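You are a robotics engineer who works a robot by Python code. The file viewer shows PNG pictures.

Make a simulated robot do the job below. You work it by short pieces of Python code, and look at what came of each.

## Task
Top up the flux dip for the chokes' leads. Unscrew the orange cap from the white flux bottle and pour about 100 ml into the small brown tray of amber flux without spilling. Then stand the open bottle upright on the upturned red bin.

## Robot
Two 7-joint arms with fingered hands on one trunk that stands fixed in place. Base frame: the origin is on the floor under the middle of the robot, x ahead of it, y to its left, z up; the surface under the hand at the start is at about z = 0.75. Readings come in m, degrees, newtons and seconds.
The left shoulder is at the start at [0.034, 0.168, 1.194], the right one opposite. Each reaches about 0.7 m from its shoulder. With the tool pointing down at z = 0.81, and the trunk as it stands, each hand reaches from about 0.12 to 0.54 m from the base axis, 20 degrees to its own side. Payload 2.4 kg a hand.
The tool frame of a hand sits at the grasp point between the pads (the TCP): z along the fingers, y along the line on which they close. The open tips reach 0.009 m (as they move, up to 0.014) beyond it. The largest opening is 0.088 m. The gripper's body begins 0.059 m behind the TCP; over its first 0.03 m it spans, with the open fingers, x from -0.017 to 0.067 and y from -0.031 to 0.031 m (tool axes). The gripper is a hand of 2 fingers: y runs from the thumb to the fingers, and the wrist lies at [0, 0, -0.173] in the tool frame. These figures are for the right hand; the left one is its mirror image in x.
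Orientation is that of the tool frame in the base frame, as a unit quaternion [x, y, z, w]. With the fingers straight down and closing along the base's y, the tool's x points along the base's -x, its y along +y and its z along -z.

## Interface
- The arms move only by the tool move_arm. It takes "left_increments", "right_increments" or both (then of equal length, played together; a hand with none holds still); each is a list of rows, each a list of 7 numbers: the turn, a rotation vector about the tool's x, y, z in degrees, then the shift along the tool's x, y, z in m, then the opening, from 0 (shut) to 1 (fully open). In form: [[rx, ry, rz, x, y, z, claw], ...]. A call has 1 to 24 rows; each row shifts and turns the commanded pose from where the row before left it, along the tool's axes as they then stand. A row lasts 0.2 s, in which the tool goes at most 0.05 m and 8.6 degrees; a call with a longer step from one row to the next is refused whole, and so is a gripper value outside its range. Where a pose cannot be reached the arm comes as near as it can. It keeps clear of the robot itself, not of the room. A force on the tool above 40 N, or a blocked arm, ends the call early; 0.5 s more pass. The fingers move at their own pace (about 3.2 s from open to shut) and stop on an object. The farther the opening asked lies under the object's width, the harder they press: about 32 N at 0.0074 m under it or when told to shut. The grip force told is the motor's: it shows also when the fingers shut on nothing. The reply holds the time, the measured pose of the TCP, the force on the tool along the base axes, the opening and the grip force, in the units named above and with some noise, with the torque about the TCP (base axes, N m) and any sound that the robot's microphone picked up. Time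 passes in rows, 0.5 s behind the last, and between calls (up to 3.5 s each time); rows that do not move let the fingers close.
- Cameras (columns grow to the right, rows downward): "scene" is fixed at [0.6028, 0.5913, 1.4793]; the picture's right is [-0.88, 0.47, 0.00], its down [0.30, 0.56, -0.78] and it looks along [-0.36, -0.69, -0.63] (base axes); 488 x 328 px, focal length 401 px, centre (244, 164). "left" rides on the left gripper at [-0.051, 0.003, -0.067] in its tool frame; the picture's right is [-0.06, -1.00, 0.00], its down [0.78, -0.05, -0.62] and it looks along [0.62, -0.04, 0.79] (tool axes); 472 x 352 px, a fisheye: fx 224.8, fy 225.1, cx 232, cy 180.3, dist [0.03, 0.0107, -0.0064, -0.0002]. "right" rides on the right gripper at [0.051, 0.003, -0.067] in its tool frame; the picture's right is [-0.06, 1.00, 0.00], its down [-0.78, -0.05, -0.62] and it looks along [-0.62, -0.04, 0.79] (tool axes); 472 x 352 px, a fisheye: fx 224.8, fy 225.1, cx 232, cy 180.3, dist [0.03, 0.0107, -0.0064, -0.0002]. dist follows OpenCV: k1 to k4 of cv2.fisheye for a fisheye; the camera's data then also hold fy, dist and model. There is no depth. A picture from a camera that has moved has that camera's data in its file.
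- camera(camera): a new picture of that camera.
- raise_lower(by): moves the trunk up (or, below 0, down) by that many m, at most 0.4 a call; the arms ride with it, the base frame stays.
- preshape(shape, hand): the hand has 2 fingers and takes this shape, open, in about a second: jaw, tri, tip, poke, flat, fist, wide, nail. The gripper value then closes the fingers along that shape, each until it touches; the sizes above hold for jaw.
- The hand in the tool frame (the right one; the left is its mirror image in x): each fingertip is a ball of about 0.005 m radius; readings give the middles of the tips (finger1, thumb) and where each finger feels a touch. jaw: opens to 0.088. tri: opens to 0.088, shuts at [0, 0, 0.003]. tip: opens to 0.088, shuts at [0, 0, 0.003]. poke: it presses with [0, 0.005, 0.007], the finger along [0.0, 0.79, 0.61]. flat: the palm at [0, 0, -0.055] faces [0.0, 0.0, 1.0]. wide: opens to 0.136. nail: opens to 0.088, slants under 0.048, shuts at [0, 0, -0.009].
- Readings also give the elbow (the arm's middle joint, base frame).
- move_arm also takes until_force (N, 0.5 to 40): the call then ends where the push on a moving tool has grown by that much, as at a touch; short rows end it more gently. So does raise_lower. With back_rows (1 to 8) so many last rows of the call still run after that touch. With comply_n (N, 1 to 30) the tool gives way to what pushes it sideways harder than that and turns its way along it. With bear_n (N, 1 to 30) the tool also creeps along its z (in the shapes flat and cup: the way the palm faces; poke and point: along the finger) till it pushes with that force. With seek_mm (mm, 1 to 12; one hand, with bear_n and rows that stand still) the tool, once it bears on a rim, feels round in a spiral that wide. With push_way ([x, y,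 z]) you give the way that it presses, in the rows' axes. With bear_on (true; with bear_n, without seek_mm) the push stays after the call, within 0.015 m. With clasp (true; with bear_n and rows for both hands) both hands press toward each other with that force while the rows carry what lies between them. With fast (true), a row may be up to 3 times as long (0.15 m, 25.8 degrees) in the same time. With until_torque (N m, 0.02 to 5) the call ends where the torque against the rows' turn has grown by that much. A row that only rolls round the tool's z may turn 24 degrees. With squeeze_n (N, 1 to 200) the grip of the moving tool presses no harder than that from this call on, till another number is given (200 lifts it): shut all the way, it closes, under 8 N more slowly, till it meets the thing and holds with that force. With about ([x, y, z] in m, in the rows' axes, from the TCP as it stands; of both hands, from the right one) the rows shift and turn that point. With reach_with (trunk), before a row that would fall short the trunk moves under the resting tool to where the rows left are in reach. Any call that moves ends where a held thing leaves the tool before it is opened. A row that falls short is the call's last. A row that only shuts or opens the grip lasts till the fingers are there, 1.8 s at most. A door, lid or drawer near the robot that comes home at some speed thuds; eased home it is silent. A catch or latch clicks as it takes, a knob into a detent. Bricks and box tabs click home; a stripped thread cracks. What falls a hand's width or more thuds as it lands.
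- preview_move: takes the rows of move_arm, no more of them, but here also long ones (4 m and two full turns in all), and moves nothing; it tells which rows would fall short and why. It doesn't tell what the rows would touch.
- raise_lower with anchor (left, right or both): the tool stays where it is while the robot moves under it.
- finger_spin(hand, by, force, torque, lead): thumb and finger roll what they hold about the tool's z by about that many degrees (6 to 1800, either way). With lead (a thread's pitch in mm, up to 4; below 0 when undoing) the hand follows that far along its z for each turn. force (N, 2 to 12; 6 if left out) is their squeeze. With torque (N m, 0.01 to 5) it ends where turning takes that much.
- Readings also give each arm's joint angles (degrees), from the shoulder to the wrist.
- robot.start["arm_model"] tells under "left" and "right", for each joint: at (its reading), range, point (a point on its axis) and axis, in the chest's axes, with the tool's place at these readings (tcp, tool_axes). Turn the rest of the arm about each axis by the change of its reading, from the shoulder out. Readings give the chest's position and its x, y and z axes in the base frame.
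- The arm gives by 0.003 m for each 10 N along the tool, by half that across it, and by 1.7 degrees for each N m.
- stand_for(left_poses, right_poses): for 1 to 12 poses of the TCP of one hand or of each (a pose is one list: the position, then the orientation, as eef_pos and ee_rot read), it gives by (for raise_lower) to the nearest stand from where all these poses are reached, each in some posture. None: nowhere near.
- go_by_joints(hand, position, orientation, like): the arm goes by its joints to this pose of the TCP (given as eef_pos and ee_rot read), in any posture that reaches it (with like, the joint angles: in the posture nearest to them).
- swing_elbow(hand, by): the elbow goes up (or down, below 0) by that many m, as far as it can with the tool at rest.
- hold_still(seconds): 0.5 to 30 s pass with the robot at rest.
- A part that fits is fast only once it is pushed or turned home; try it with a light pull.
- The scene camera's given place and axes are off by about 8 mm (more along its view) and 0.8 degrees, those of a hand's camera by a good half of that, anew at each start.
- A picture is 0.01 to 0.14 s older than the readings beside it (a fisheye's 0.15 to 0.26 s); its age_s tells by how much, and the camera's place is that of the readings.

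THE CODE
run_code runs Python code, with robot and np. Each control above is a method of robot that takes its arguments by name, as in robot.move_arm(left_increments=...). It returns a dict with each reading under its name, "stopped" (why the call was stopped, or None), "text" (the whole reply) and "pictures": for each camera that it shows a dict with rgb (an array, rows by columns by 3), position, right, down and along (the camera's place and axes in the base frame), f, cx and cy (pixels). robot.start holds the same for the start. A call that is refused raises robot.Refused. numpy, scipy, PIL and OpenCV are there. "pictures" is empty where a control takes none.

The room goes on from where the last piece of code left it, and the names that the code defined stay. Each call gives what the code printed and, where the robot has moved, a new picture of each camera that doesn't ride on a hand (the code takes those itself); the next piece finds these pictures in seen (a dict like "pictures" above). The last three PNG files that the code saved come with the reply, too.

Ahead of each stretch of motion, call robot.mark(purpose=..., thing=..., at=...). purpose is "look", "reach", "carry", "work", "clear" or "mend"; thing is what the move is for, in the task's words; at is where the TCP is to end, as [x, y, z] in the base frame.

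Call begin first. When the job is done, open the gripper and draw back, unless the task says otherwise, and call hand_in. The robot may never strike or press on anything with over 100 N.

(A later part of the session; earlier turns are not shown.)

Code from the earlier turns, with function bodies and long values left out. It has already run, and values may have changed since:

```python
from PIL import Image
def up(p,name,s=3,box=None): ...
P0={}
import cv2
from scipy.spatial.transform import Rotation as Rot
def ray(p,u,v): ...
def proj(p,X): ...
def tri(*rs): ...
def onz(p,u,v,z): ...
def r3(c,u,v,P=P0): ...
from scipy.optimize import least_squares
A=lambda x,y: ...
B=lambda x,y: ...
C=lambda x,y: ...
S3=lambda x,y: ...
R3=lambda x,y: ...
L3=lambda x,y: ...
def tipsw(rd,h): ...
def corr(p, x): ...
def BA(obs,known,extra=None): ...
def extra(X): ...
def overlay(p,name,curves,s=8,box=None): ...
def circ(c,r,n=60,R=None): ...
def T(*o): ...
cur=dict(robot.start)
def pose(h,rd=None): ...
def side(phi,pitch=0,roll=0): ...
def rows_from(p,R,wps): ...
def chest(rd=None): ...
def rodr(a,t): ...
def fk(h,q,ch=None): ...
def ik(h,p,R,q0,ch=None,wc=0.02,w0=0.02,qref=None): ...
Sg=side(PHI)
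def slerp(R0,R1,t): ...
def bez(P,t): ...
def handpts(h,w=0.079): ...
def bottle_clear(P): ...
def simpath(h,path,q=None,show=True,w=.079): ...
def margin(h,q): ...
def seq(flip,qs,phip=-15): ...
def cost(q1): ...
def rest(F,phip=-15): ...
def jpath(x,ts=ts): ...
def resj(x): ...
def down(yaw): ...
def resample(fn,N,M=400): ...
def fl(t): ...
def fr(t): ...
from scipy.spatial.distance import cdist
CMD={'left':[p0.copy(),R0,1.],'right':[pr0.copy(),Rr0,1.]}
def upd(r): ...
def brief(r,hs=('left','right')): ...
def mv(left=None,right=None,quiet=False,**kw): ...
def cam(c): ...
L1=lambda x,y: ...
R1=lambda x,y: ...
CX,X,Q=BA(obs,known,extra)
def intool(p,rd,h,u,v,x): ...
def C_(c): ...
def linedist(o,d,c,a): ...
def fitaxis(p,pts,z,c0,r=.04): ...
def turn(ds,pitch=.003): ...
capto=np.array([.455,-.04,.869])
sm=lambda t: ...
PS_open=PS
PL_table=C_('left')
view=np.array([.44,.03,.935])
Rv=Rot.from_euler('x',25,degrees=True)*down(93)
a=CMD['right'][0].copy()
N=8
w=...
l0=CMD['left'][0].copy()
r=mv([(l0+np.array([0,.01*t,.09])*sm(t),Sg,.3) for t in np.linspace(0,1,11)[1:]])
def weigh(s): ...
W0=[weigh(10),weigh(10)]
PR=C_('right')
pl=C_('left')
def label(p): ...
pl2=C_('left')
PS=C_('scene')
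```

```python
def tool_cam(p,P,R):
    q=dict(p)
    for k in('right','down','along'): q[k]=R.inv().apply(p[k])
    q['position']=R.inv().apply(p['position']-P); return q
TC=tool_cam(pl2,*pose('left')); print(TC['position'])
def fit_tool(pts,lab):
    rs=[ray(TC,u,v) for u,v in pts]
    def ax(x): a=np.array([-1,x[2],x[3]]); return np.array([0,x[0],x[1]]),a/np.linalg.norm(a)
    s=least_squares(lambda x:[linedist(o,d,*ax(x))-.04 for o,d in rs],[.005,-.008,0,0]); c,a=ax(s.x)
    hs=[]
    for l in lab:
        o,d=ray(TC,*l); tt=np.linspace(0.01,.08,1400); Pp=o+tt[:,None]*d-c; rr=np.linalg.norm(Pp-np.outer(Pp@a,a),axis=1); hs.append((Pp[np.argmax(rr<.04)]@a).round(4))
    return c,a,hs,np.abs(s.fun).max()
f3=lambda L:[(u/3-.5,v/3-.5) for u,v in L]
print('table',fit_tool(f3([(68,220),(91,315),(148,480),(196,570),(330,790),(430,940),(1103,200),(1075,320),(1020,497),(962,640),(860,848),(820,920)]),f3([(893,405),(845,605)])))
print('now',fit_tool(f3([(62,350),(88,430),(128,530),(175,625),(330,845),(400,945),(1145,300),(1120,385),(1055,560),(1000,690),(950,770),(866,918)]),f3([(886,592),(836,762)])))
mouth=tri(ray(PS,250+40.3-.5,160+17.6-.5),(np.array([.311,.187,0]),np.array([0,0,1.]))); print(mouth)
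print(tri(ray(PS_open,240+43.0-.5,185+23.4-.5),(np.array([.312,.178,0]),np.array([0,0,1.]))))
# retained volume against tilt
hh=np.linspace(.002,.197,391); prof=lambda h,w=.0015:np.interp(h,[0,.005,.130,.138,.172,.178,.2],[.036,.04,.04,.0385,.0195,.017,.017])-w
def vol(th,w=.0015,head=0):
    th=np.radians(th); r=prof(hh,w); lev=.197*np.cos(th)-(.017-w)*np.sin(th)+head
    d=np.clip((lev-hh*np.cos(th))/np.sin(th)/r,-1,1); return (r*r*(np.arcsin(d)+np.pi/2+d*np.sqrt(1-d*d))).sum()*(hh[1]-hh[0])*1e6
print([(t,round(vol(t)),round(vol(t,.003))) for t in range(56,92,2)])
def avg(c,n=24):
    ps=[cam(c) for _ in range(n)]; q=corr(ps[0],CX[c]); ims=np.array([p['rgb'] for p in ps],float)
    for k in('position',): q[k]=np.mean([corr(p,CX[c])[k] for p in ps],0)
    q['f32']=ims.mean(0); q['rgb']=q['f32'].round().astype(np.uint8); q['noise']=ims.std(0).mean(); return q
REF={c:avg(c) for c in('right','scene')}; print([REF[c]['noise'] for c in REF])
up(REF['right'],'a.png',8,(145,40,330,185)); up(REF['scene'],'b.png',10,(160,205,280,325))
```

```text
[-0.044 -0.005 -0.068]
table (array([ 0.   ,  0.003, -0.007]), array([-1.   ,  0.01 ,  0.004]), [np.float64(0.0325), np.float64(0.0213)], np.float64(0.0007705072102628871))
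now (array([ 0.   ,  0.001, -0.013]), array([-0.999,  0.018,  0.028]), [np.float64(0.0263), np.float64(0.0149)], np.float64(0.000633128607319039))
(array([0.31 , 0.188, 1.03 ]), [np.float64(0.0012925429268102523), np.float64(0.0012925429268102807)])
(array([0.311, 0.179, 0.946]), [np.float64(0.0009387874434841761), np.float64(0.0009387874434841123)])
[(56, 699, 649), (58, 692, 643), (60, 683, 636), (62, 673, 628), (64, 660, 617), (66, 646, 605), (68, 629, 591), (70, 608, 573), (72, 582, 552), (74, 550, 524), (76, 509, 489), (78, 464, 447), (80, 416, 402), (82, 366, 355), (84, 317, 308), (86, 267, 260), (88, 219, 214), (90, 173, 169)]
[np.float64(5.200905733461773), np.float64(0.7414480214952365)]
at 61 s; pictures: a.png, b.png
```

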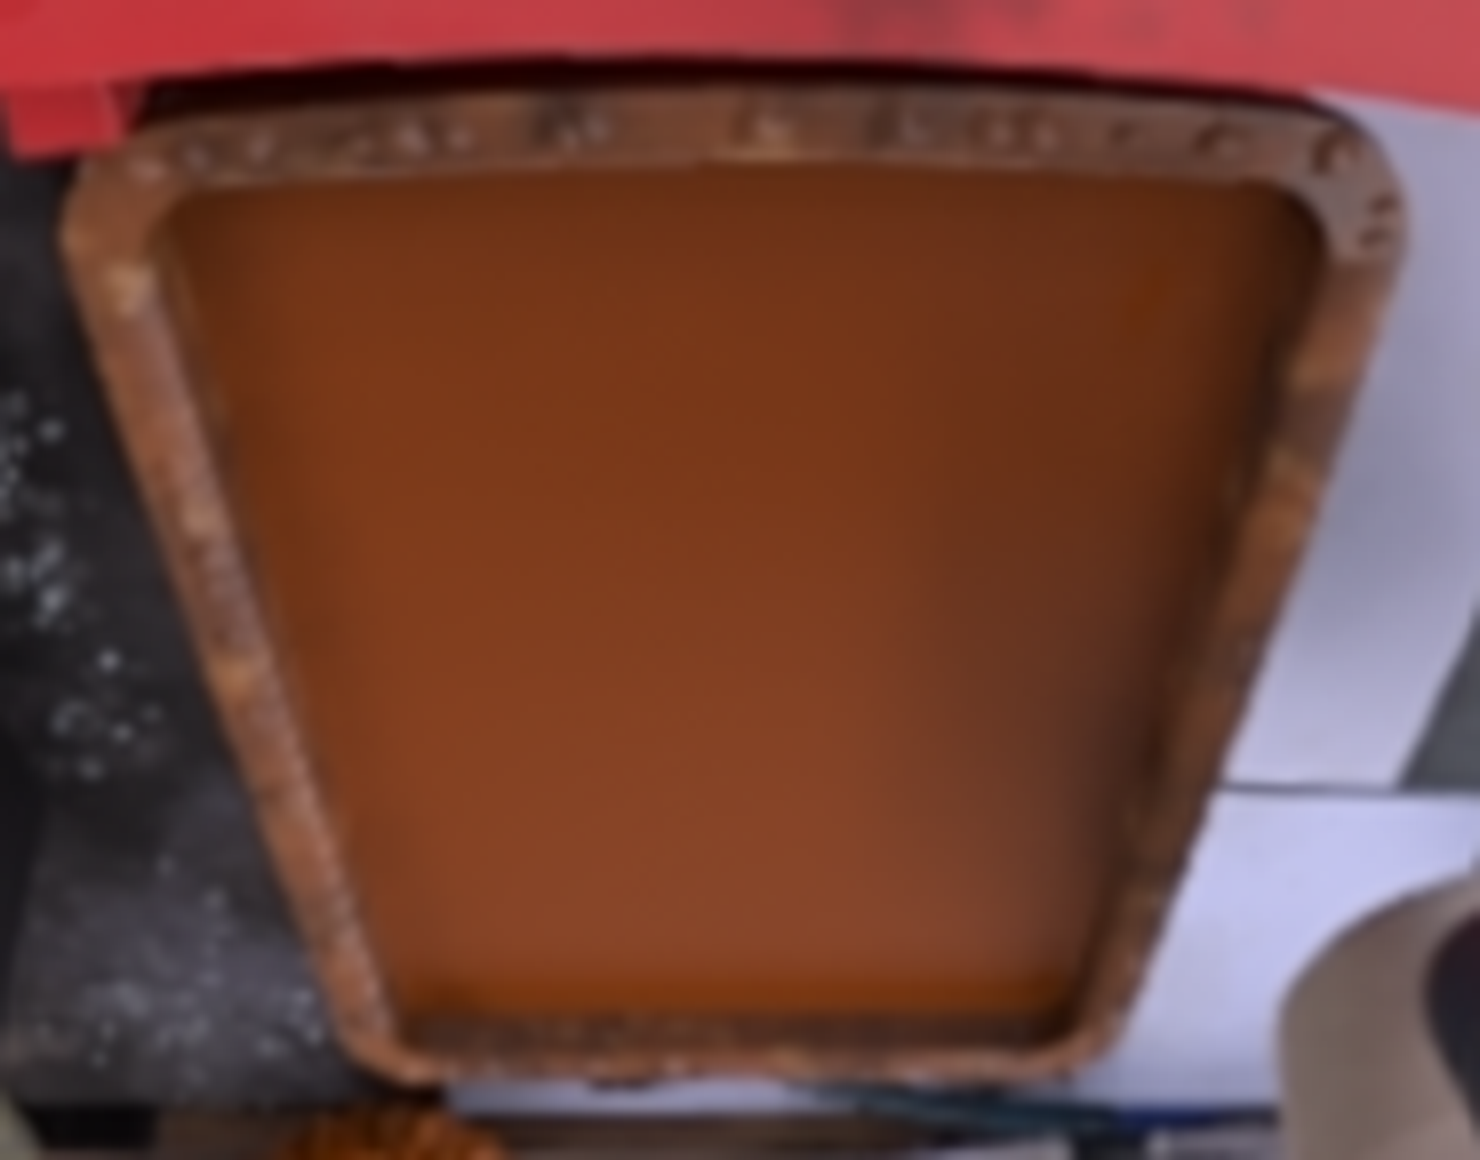

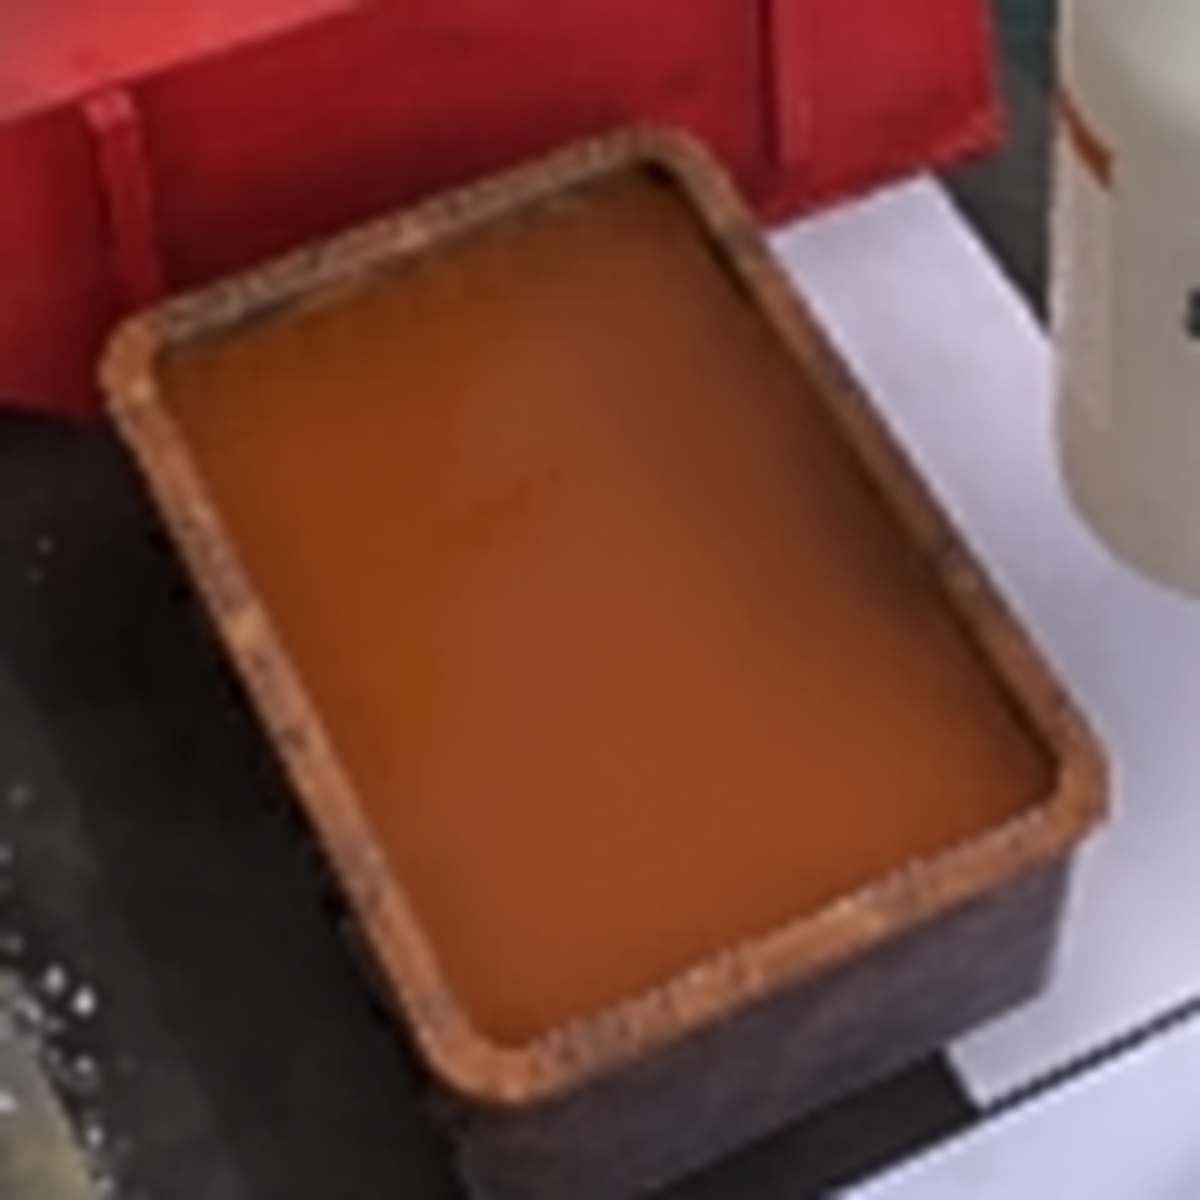

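```python
up(REF['right'],'a.png',8,(150,160,320,255)); up(P0['right'],'b.png',7,(370,20,472,200)); up(PL_table,'c.png',3)
from scipy.ndimage import map_coordinates
def samp(p,Xs):
    uv=proj(p,Xs); im=p.get('f32',p['rgb'].astype(float)); return np.stack([map_coordinates(im[...,k],[uv[:,1],uv[:,0]],order=3) for k in range(3)],-1)
for n,(x,y) in {'in near':(720,163),'in far':(740,1050),'out far':(740,1075),'left in':(275,660),'right in':(1205,660),'left in2':(160,280),'right in2':(1318,280),'left in3':(385,980),'right in3':(1098,980)}.items(): print(n,onz(REF['right'],145+x/8-.5,40+y/8-.5,.821))
im=REF['right']['f32']
for v in range(158,178): print(v,im[v,215:260].mean(0).round(1))
```

```text
in near [0.433 0.057 0.821]
in far [0.428 0.24  0.821]
out far [0.428 0.249 0.821]
left in [0.491 0.131 0.821]
right in [0.368 0.131 0.821]
left in2 [0.492 0.068 0.821]
right in2 [0.369 0.068 0.821]
left in3 [0.489 0.214 0.821]
right in3 [0.367 0.214 0.821]
158 [133.5  67.7  39.4]
159 [132.1  66.2  37.2]
160 [130.5  64.3  34.3]
161 [128.5  62.   30. ]
162 [125.6  58.5  24.1]
163 [122.2  55.3  18.7]
164 [119.2  54.2  17.9]
165 [112.6  53.3  21.2]
166 [99.3 49.3 24.6]
167 [86.8 46.3 28.8]
168 [81.4 47.  33.6]
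169 [80.5 47.9 35.4]
170 [84.9 50.8 37.3]
171 [99.1 61.4 46.4]
172 [114.1  73.5  58.2]
173 [119.3  80.7  69.3]
174 [113.7  84.4  82.8]
175 [105.2  90.1 101.1]
176 [106.2 102.4 122.8]
177 [110.9 110.6 133.2]
at 61 s; pictures: a.png, b.png, c.png
```

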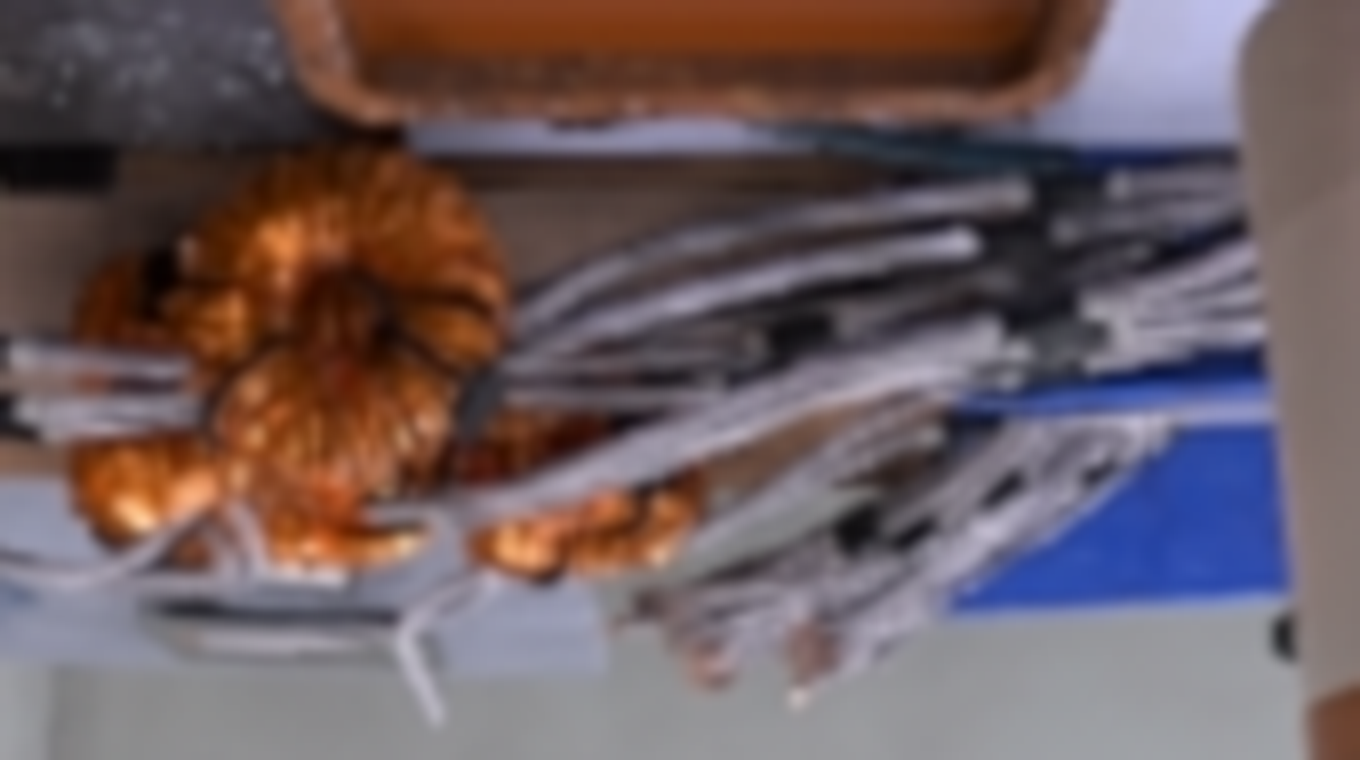

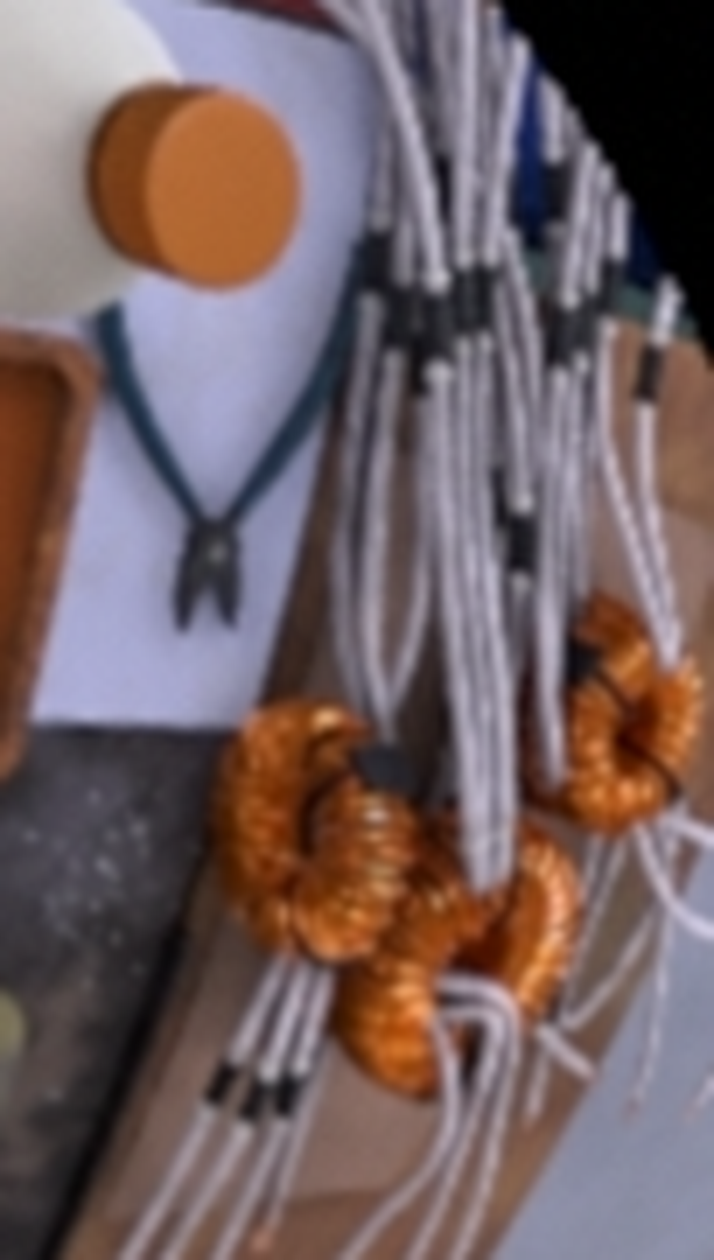

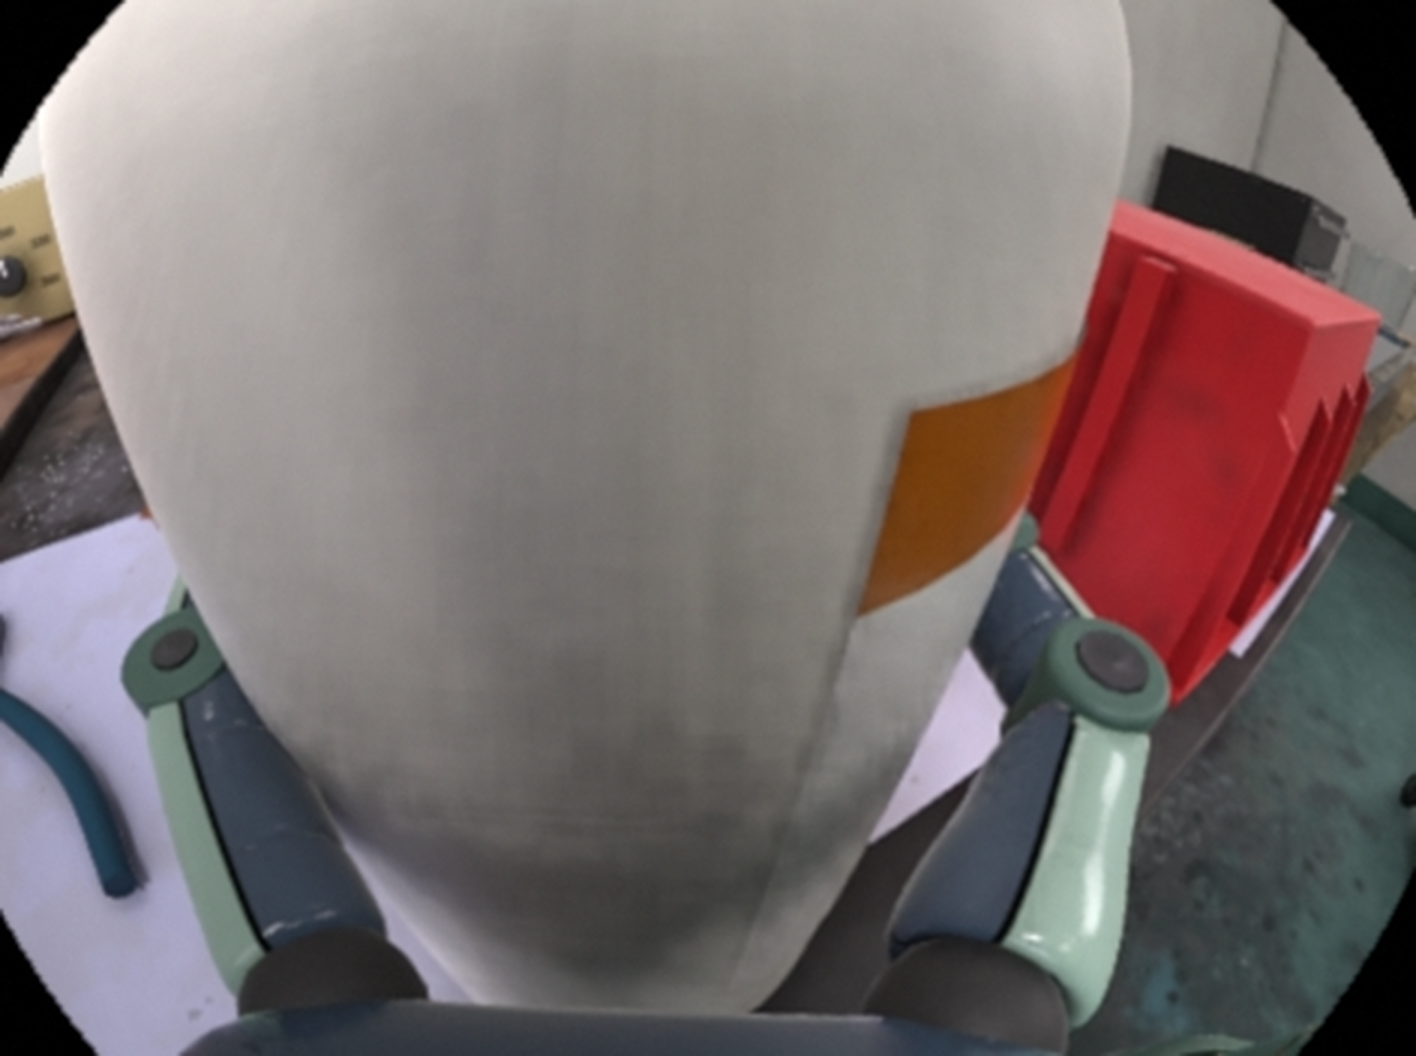

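```python
Rn=lambda x,y:ray(REF['right'],150+x/8-.5,160+y/8-.5); Ro=lambda x,y:ray(Q['right'],370+x/7-.5,20+y/7-.5)
for n,a,b in[('tie',(480,400),(383,768)),('choke',(340,320),(315,835)),('sleeve1',(1070,185),(372,262)),('sleeve3',(1045,330),(435,335)),('lead end',(470,510),(487,880))]: print(n,*tri(Rn(*a),Ro(*b)))
# bottle frame in the tool: origin on the axis at the bottom, up = -x
B_c=np.array([0,.003,-.012]); B_h=.094
Rb=Rot.from_matrix(np.c_[[0,0,1],[0,1,0],[-1,0,0]])  # bottle x=tool z, y=tool y, z=-tool x
def b2t(P): return Rb.apply(np.array(P)-[0,0,B_h])+B_c
BP=b2t(np.vstack([circ([0,0,h],prof(h,0),24) for h in np.linspace(0,.197,30)]))
LIP=b2t([0,-.016,.197])
HPc=np.vstack([handpts('left',.056),[[x,y,z] for x in(-.045,.045) for y in(-.045,.045) for z in(-.12,-.17,-.2)]])
def boxd(P,lo,hi): return np.linalg.norm(np.maximum(np.maximum(np.array(lo)-P,P-np.array(hi)),0),axis=1).min()
BOX={'tray':([.358,.045,.7],[.501,.250,.823]),'bin':([.267,-.145,.7],[.52,.032,.862]),'choke':([.455,.365,.7],[.56,.5,.855]),'leads':([.1,.355,.7],[.47,.5,.80]),'leads2':([.3,.405,.7],[.5,.5,.85]),'low':([.1,.25,.7],[.6,.5,.775])}
def clr(p,R):
    Pw=R.apply(np.vstack([BP,HPc]))+p; d={k:round(boxd(Pw,*b)*1000) for k,b in BOX.items()}
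    d['rh']=round(cdist(Pw,CMD['right'][1].apply(handpts('right',.055))+CMD['right'][0]).min()*1000); return d
PHP=-5
def pourpose(th,phi=PHP):
    R=side(phi,0,th); lip=np.array([.428,np.interp(th,[30,60,80],[.185,.178,.172]),np.interp(th,[30,45,60,70,80,90],[1.0,.953,.912,.89,.874,.866])])
    return lip-R.apply(LIP),R,.3
for th in(30,45,55,60,65,70,75,80,85,90):
    p,R,_=pourpose(th); print(th,p,clr(p,R))
a=CMD['left'][0].copy(); N=20
def inpath(t):
    s=sm(t); e=pourpose(55)[0]
    return bez([a,a+[.03,.08,.005],pourpose(38)[0]+[0,.01,.005],e],s),side(-30+(PHP+30)*sm(s),0,55*s**1.7),.3
IN=[inpath(t) for t in np.linspace(0,1,N+1)[1:]]
for p,R,_ in IN: print(p,round(np.degrees(np.arccos(R.apply([-1,0,0])[2]))),'lip',p+R.apply(LIP),clr(p,R))
print(robot.preview_move(left_increments=rows_from(*CMD['left'][:2],IN+[pourpose(t) for t in(70,80,90,100)]))['text'])
```

```text
tie [0.481 0.394 0.827] [np.float64(0.0013599992590453728), np.float64(0.001359999259045457)]
choke [0.52  0.398 0.803] [np.float64(0.0014317654736122187), np.float64(0.001431765473612137)]
sleeve1 [0.325 0.382 0.771] [np.float64(0.0010404326594126907), np.float64(0.001040432659412901)]
sleeve3 [0.339 0.371 0.817] [np.float64(0.00040899192023593817), np.float64(0.0004089919202361036)]
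lead end [0.496 0.432 0.852] [np.float64(0.009174300075190538), np.float64(0.00917430007519033)]
30 [0.445 0.246 0.917] {'tray': 8, 'bin': 164, 'choke': 39, 'leads': 61, 'leads2': 77, 'low': 44, 'rh': 151}
45 [0.447 0.262 0.889] {'tray': 18, 'bin': 173, 'choke': 10, 'leads': 32, 'leads2': 48, 'low': 25, 'rh': 143}
55 [0.448 0.27  0.877] {'tray': 1, 'bin': 159, 'choke': 0, 'leads': 17, 'leads2': 36, 'low': 21, 'rh': 139}
60 [0.448 0.272 0.872] {'tray': 4, 'bin': 154, 'choke': 0, 'leads': 11, 'leads2': 32, 'low': 21, 'rh': 140}
65 [0.449 0.274 0.869] {'tray': 1, 'bin': 149, 'choke': 0, 'leads': 7, 'leads2': 31, 'low': 24, 'rh': 140}
70 [0.449 0.275 0.867] {'tray': 0, 'bin': 145, 'choke': 0, 'leads': 5, 'leads2': 31, 'low': 27, 'rh': 140}
75 [0.449 0.275 0.868] {'tray': 0, 'bin': 142, 'choke': 0, 'leads': 11, 'leads2': 33, 'low': 35, 'rh': 139}
80 [0.449 0.274 0.869] {'tray': 2, 'bin': 140, 'choke': 1, 'leads': 17, 'leads2': 34, 'low': 37, 'rh': 138}
85 [0.449 0.274 0.874] {'tray': 7, 'bin': 140, 'choke': 0, 'leads': 30, 'leads2': 35, 'low': 42, 'rh': 138}
90 [0.449 0.274 0.879] {'tray': 11, 'bin': 139, 'choke': 0, 'leads': 39, 'leads2': 35, 'low': 48, 'rh': 137}
[0.316 0.182 0.927] 0 lip [0.299 0.176 1.03 ] {'tray': 18, 'bin': 110, 'choke': 183, 'leads': 89, 'leads2': 144, 'low': 63, 'rh': 124}
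[0.318 0.186 0.927] 0 lip [0.301 0.181 1.03 ] {'tray': 16, 'bin': 114, 'choke': 179, 'leads': 87, 'leads2': 139, 'low': 61, 'rh': 126}
[0.322 0.194 0.927] 0 lip [0.304 0.188 1.03 ] {'tray': 14, 'bin': 121, 'choke': 171, 'leads': 86, 'leads2': 132, 'low': 60, 'rh': 129}
[0.327 0.202 0.927] 1 lip [0.309 0.195 1.03 ] {'tray': 11, 'bin': 129, 'choke': 162, 'leads': 85, 'leads2': 122, 'low': 59, 'rh': 132}
[0.334 0.212 0.927] 2 lip [0.315 0.203 1.029] {'tray': 10, 'bin': 137, 'choke': 151, 'leads': 84, 'leads2': 112, 'low': 59, 'rh': 135}
[0.343 0.222 0.926] 4 lip [0.323 0.209 1.028] {'tray': 8, 'bin': 145, 'choke': 135, 'leads': 84, 'leads2': 101, 'low': 57, 'rh': 139}
[0.354 0.231 0.924] 6 lip [0.333 0.214 1.025] {'tray': 6, 'bin': 153, 'choke': 119, 'leads': 79, 'leads2': 91, 'low': 55, 'rh': 142}
[0.366 0.24  0.922] 9 lip [0.344 0.217 1.022] {'tray': 1, 'bin': 160, 'choke': 101, 'leads': 68, 'leads2': 83, 'low': 51, 'rh': 145}
[0.379 0.247 0.919] 13 lip [0.356 0.218 1.016] {'tray': 0, 'bin': 167, 'choke': 83, 'leads': 58, 'leads2': 76, 'low': 45, 'rh': 150}
[0.392 0.253 0.915] 17 lip [0.368 0.216 1.01 ] {'tray': 0, 'bin': 171, 'choke': 66, 'leads': 50, 'leads2': 72, 'low': 40, 'rh': 155}
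[0.405 0.258 0.911] 21 lip [0.381 0.213 1.002] {'tray': 5, 'bin': 173, 'choke': 51, 'leads': 44, 'leads2': 70, 'low': 36, 'rh': 161}
[0.417 0.261 0.906] 26 lip [0.393 0.208 0.992] {'tray': 12, 'bin': 176, 'choke': 37, 'leads': 39, 'leads2': 65, 'low': 32, 'rh': 168}
[0.427 0.264 0.901] 31 lip [0.404 0.202 0.982] {'tray': 17, 'bin': 178, 'choke': 26, 'leads': 36, 'leads2': 57, 'low': 28, 'rh': 167}
[0.435 0.266 0.895] 36 lip [0.413 0.197 0.971] {'tray': 20, 'bin': 181, 'choke': 17, 'leads': 32, 'leads2': 51, 'low': 25, 'rh': 159}
[0.441 0.267 0.891] 41 lip [0.42  0.192 0.96 ] {'tray': 22, 'bin': 184, 'choke': 10, 'leads': 29, 'leads2': 46, 'low': 23, 'rh': 153}
[0.444 0.268 0.886] 46 lip [0.424 0.187 0.949] {'tray': 15, 'bin': 177, 'choke': 5, 'leads': 25, 'leads2': 42, 'low': 22, 'rh': 147}
[0.447 0.269 0.883] 49 lip [0.427 0.184 0.94 ] {'tray': 9, 'bin': 169, 'choke': 2, 'leads': 22, 'leads2': 39, 'low': 21, 'rh': 144}
[0.448 0.269 0.88 ] 52 lip [0.428 0.181 0.932] {'tray': 5, 'bin': 164, 'choke': 1, 'leads': 20, 'leads2': 37, 'low': 21, 'rh': 141}
[0.448 0.27  0.878] 54 lip [0.428 0.18  0.927] {'tray': 2, 'bin': 161, 'choke': 0, 'leads': 18, 'leads2': 36, 'low': 21, 'rh': 140}
[0.448 0.27  0.877] 55 lip [0.428 0.179 0.926] {'tray': 1, 'bin': 159, 'choke': 0, 'leads': 17, 'leads2': 36, 'low': 21, 'rh': 139}
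every row is in reach
left fingertips at the last pose, as now bent (base frame): [[0.448, 0.262, 0.941], [0.451, 0.275, 0.864]]
at 61 s; pictures: scene
```

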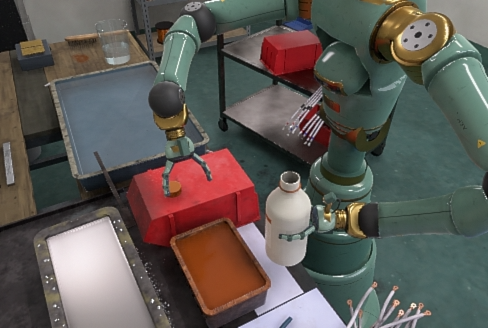

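```python
BOX.update({'choke':([.47,.37,.7],[.57,.5,.85]),'leads':([.28,.365,.7],[.47,.5,.83]),'leads2':([.36,.385,.7],[.5,.5,.855]),'low':([.1,.30,.7],[.33,.5,.80])})
PHP=0
def pourpose(th,phi=PHP):
    R=side(phi,0,th); lip=np.array([.428,np.interp(th,[30,60,80],[.175,.158,.150]),np.interp(th,[30,45,60,70,80,90],[1.012,.975,.937,.914,.892,.872])])
    return lip-R.apply(LIP),R,.3
for th in(30,45,55,60,65,70,75,80,85,90):
    p,R,_=pourpose(th); print(th,p,clr(p,R))
def inpath(t):
    s=sm(t); e=pourpose(55)[0]
    return bez([a,a+[.03,.055,.02],pourpose(38)[0]+[0,.005,.012],e],s),side(-30+(PHP+30)*sm(s),0,55*s**1.7),.3
IN=[inpath(t) for t in np.linspace(0,1,N+1)[1:]]
for p,R,_ in IN: print(p,round(np.degrees(np.arccos(R.apply([-1,0,0])[2]))),'lip',p+R.apply(LIP),clr(p,R))
print(robot.preview_move(left_increments=rows_from(*CMD['left'][:2],IN+[pourpose(t) for t in(70,80,90,100)]))['text'])
```

```text
30 [0.44  0.238 0.929] {'tray': 10, 'bin': 159, 'choke': 62, 'leads': 60, 'leads2': 68, 'low': 80, 'rh': 141}
45 [0.44  0.249 0.911] {'tray': 25, 'bin': 161, 'choke': 41, 'leads': 46, 'leads2': 46, 'low': 70, 'rh': 134}
55 [0.44  0.253 0.901] {'tray': 25, 'bin': 155, 'choke': 34, 'leads': 39, 'leads2': 41, 'low': 53, 'rh': 122}
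60 [0.44  0.254 0.897] {'tray': 19, 'bin': 146, 'choke': 31, 'leads': 36, 'leads2': 41, 'low': 46, 'rh': 118}
65 [0.44  0.255 0.894] {'tray': 15, 'bin': 139, 'choke': 30, 'leads': 33, 'leads2': 40, 'low': 41, 'rh': 116}
70 [0.44  0.255 0.891] {'tray': 11, 'bin': 132, 'choke': 29, 'leads': 30, 'leads2': 40, 'low': 38, 'rh': 115}
75 [0.44  0.255 0.889] {'tray': 9, 'bin': 126, 'choke': 28, 'leads': 28, 'leads2': 41, 'low': 36, 'rh': 114}
80 [0.44  0.254 0.887] {'tray': 9, 'bin': 121, 'choke': 29, 'leads': 26, 'leads2': 41, 'low': 36, 'rh': 114}
85 [0.44  0.254 0.886] {'tray': 8, 'bin': 119, 'choke': 29, 'leads': 25, 'leads2': 40, 'low': 38, 'rh': 113}
90 [0.44  0.253 0.885] {'tray': 6, 'bin': 118, 'choke': 31, 'leads': 28, 'leads2': 38, 'low': 40, 'rh': 113}
[0.316 0.181 0.927] 0 lip [0.299 0.176 1.03 ] {'tray': 18, 'bin': 110, 'choke': 198, 'leads': 110, 'leads2': 162, 'low': 81, 'rh': 124}
[0.318 0.184 0.928] 0 lip [0.301 0.179 1.031] {'tray': 17, 'bin': 113, 'choke': 195, 'leads': 107, 'leads2': 158, 'low': 79, 'rh': 125}
[0.322 0.189 0.93 ] 0 lip [0.304 0.183 1.033] {'tray': 16, 'bin': 118, 'choke': 190, 'leads': 103, 'leads2': 152, 'low': 75, 'rh': 126}
[0.327 0.196 0.932] 1 lip [0.309 0.188 1.035] {'tray': 16, 'bin': 124, 'choke': 183, 'leads': 98, 'leads2': 144, 'low': 70, 'rh': 127}
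[0.334 0.203 0.934] 2 lip [0.315 0.193 1.036] {'tray': 17, 'bin': 131, 'choke': 172, 'leads': 94, 'leads2': 134, 'low': 64, 'rh': 128}
[0.342 0.21  0.935] 4 lip [0.323 0.197 1.037] {'tray': 17, 'bin': 137, 'choke': 159, 'leads': 89, 'leads2': 123, 'low': 59, 'rh': 128}
[0.353 0.217 0.936] 6 lip [0.332 0.2   1.037] {'tray': 17, 'bin': 143, 'choke': 144, 'leads': 86, 'leads2': 112, 'low': 56, 'rh': 129}
[0.364 0.224 0.936] 9 lip [0.342 0.201 1.035] {'tray': 15, 'bin': 149, 'choke': 128, 'leads': 85, 'leads2': 101, 'low': 54, 'rh': 130}
[0.377 0.23  0.935] 13 lip [0.354 0.2   1.032] {'tray': 13, 'bin': 154, 'choke': 112, 'leads': 76, 'leads2': 91, 'low': 53, 'rh': 132}
[0.389 0.236 0.933] 17 lip [0.366 0.198 1.027] {'tray': 10, 'bin': 159, 'choke': 97, 'leads': 67, 'leads2': 81, 'low': 53, 'rh': 136}
[0.401 0.24  0.93 ] 21 lip [0.379 0.194 1.021] {'tray': 7, 'bin': 162, 'choke': 82, 'leads': 59, 'leads2': 72, 'low': 56, 'rh': 141}
[0.412 0.244 0.927] 26 lip [0.391 0.189 1.013] {'tray': 9, 'bin': 163, 'choke': 70, 'leads': 52, 'leads2': 64, 'low': 59, 'rh': 147}
[0.421 0.246 0.923] 31 lip [0.403 0.183 1.004] {'tray': 13, 'bin': 165, 'choke': 59, 'leads': 48, 'leads2': 56, 'low': 63, 'rh': 153}
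[0.428 0.249 0.918] 36 lip [0.412 0.178 0.994] {'tray': 19, 'bin': 167, 'choke': 50, 'leads': 46, 'leads2': 50, 'low': 67, 'rh': 147}
[0.434 0.25  0.914] 41 lip [0.419 0.173 0.983] {'tray': 23, 'bin': 168, 'choke': 44, 'leads': 44, 'leads2': 46, 'low': 69, 'rh': 141}
[0.437 0.251 0.91 ] 46 lip [0.424 0.169 0.973] {'tray': 26, 'bin': 164, 'choke': 40, 'leads': 43, 'leads2': 43, 'low': 65, 'rh': 134}
[0.439 0.252 0.907] 49 lip [0.427 0.165 0.964] {'tray': 28, 'bin': 161, 'choke': 37, 'leads': 42, 'leads2': 41, 'low': 60, 'rh': 129}
[0.44  0.252 0.904] 52 lip [0.428 0.163 0.956] {'tray': 28, 'bin': 158, 'choke': 35, 'leads': 40, 'leads2': 41, 'low': 56, 'rh': 125}
[0.44  0.253 0.902] 54 lip [0.428 0.161 0.951] {'tray': 26, 'bin': 156, 'choke': 34, 'leads': 39, 'leads2': 41, 'low': 54, 'rh': 123}
[0.44  0.253 0.901] 55 lip [0.428 0.161 0.95 ] {'tray': 25, 'bin': 155, 'choke': 34, 'leads': 39, 'leads2': 41, 'low': 53, 'rh': 122}
every row is in reach
left fingertips at the last pose, as now bent (base frame): [[0.44, 0.241, 0.947], [0.443, 0.255, 0.87]]
at 61 s; pictures: scene
```

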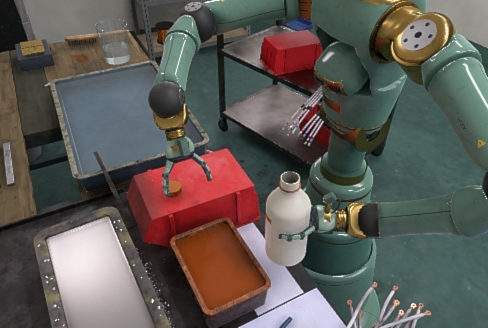

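```python
def pourpose(th,phi=PHP):
    R=side(phi,0,th); lip=np.array([.428,np.interp(th,[30,60,80],[.175,.160,.155]),np.interp(th,[30,45,60,70,80,90],[1.012,.975,.937,.915,.894,.876])])
    return lip-R.apply(LIP),R,.3
def inpath(t):
    s=sm(t); e=pourpose(55)[0]
    return bez([a,a+[.03,.055,.028],pourpose(38)[0]+[0,.005,.02],e],s),side(-30+(PHP+30)*sm(s),0,55*s**1.7),.3
IN=[inpath(t) for t in np.linspace(0,1,23)[1:]]
print(min(clr(p,R)['tray'] for p,R,_ in IN))
robot.mark(purpose='carry',thing='white flux bottle to the brown tray',at=IN[-1][0].tolist())
r=mv(IN)
def look():
    global PR,PS,PL
    PR=avg('right',6); PS=C_('scene'); PL=C_('left'); p,R=pose('left')
    cv=[R.apply(b2t(circ([0,0,h],r,40)))+p for h,r in((.197,.017),(.133,.04),(.003,.04))]
    overlay(PR,'right.png',cv[:2],5,(120,30,360,300)); overlay(PS,'scene.png',cv,6,(150,190,340,328)); print('label',label(PL)[0],cur.get('left_touch'))
look()
```

```text
12
t 65.6 stopped None {}
  left [0.4399, 0.254, 0.9009] err mm [-0.1 -0.3 -0.3] deg [-0.1 -0.1  0.3] F [0.6, 0.3, -4.7] T [-0.1, -0.06, -0.02] w 0.0646 31.7 q [52.2, 59.1, -104.8, 98.7, 119.6, 67.0, -7.6]
  right [0.4406, 0.0287, 0.9359] err mm [ 0.6 -1.3  0.9] deg [0.1 0.2 0.2] F [-0.6, -0.3, 0.0] T [-0.02, 0.04, -0.02] w 0.0805 0.1 q [82.7, 21.9, -95.6, 80.6, 96.5, -57.9, -128.6]
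label [414.4 191.2] [[-0.0004, 0.0436, -0.0056], [-0.0003, -0.0331, -0.006]]
at 66 s; pictures: scene, right.png, scene.png
```

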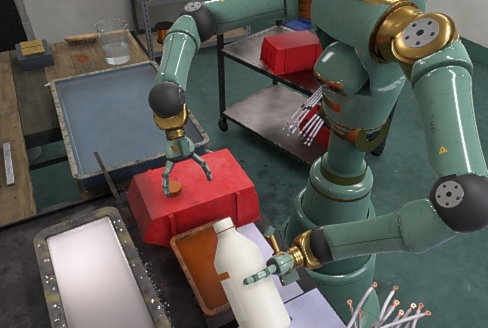

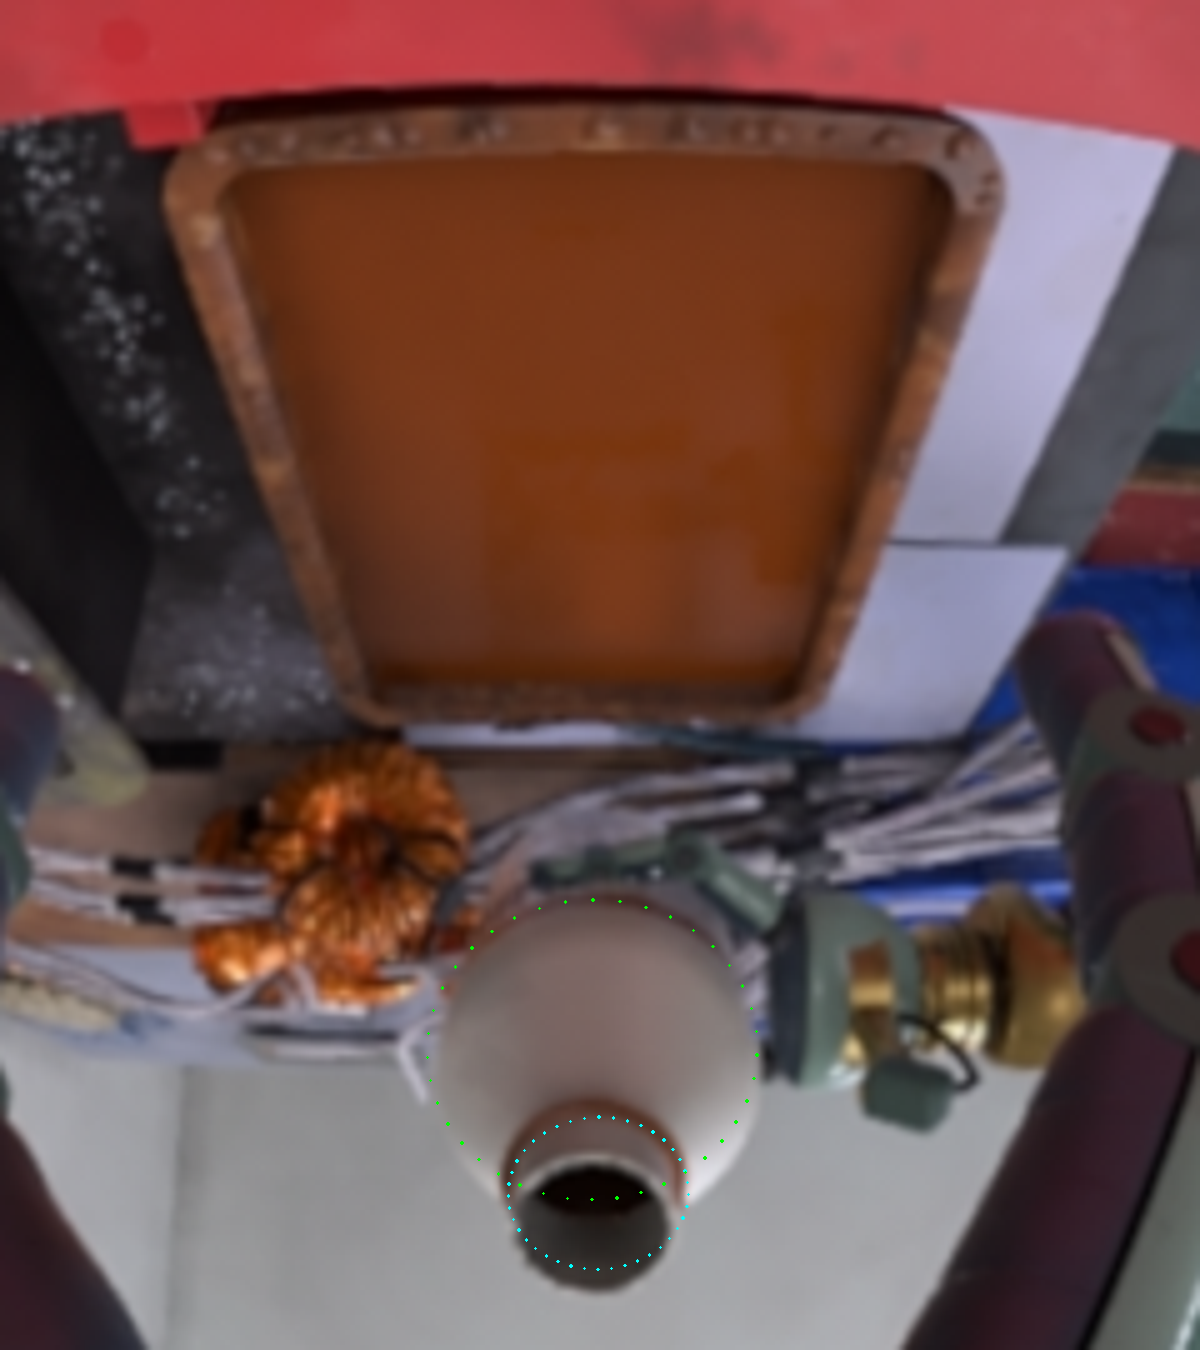

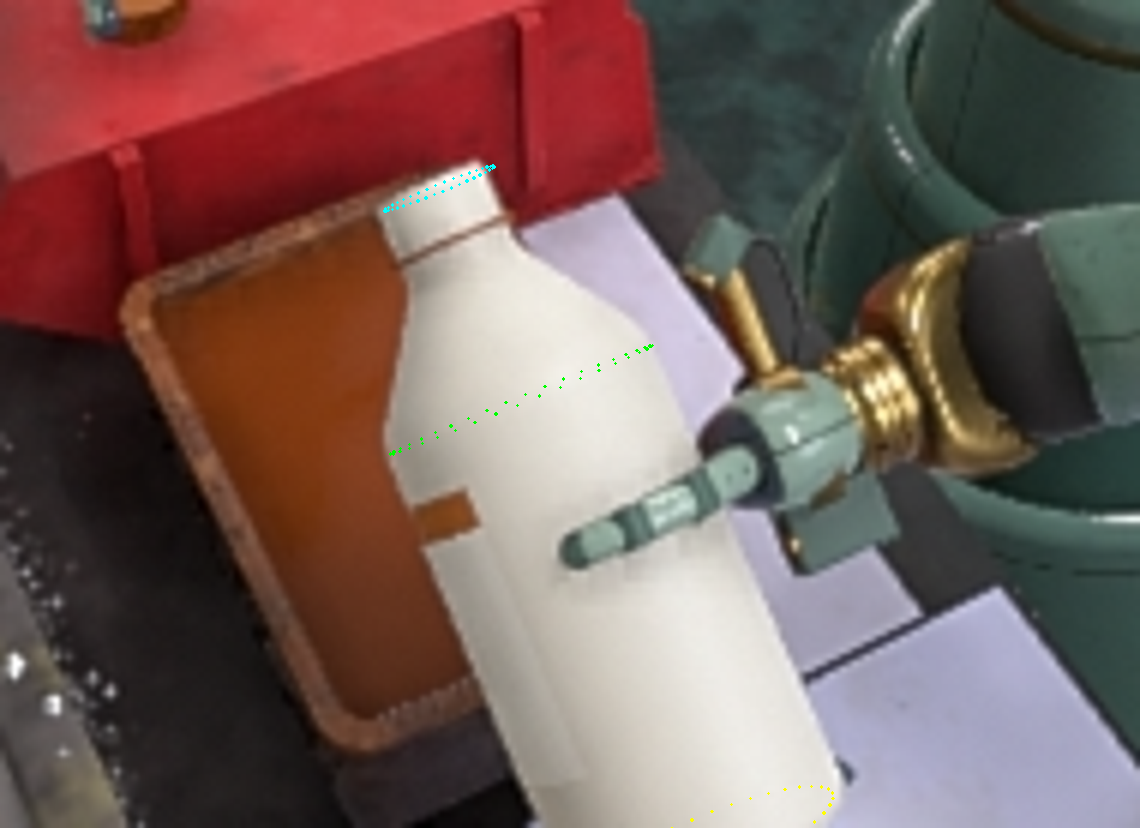

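```python
p,R=pose('left')
cv=[R.apply(b2t(circ([0,0,h],r,120)))+p for h,r in((.133,.04),(.1,.04),(.05,.04),(.005,.04))]
overlay(PL,'left.png',cv,3)
m=tri(ray(PR,120+595/5-.5,30+1222/5-.5),ray(PS,150+429/6-.5,190+182/6-.5)); print(m, R.inv().apply(m[0]-p), b2t([0,0,.197]))
print(cur['left_fingertips'])
up(PR,'right.png',9,(190,160,300,295))
```

```text
(array([0.43 , 0.171, 0.967]), [np.float64(0.001306704115737174), np.float64(0.0013067041157371903)]) [-0.106  0.007 -0.01 ] [-0.103  0.003 -0.012]
[[0.0006, 0.0449, 0.001], [0.0005, -0.0328, 0.0032]]
at 66 s; pictures: left.png, right.png
```

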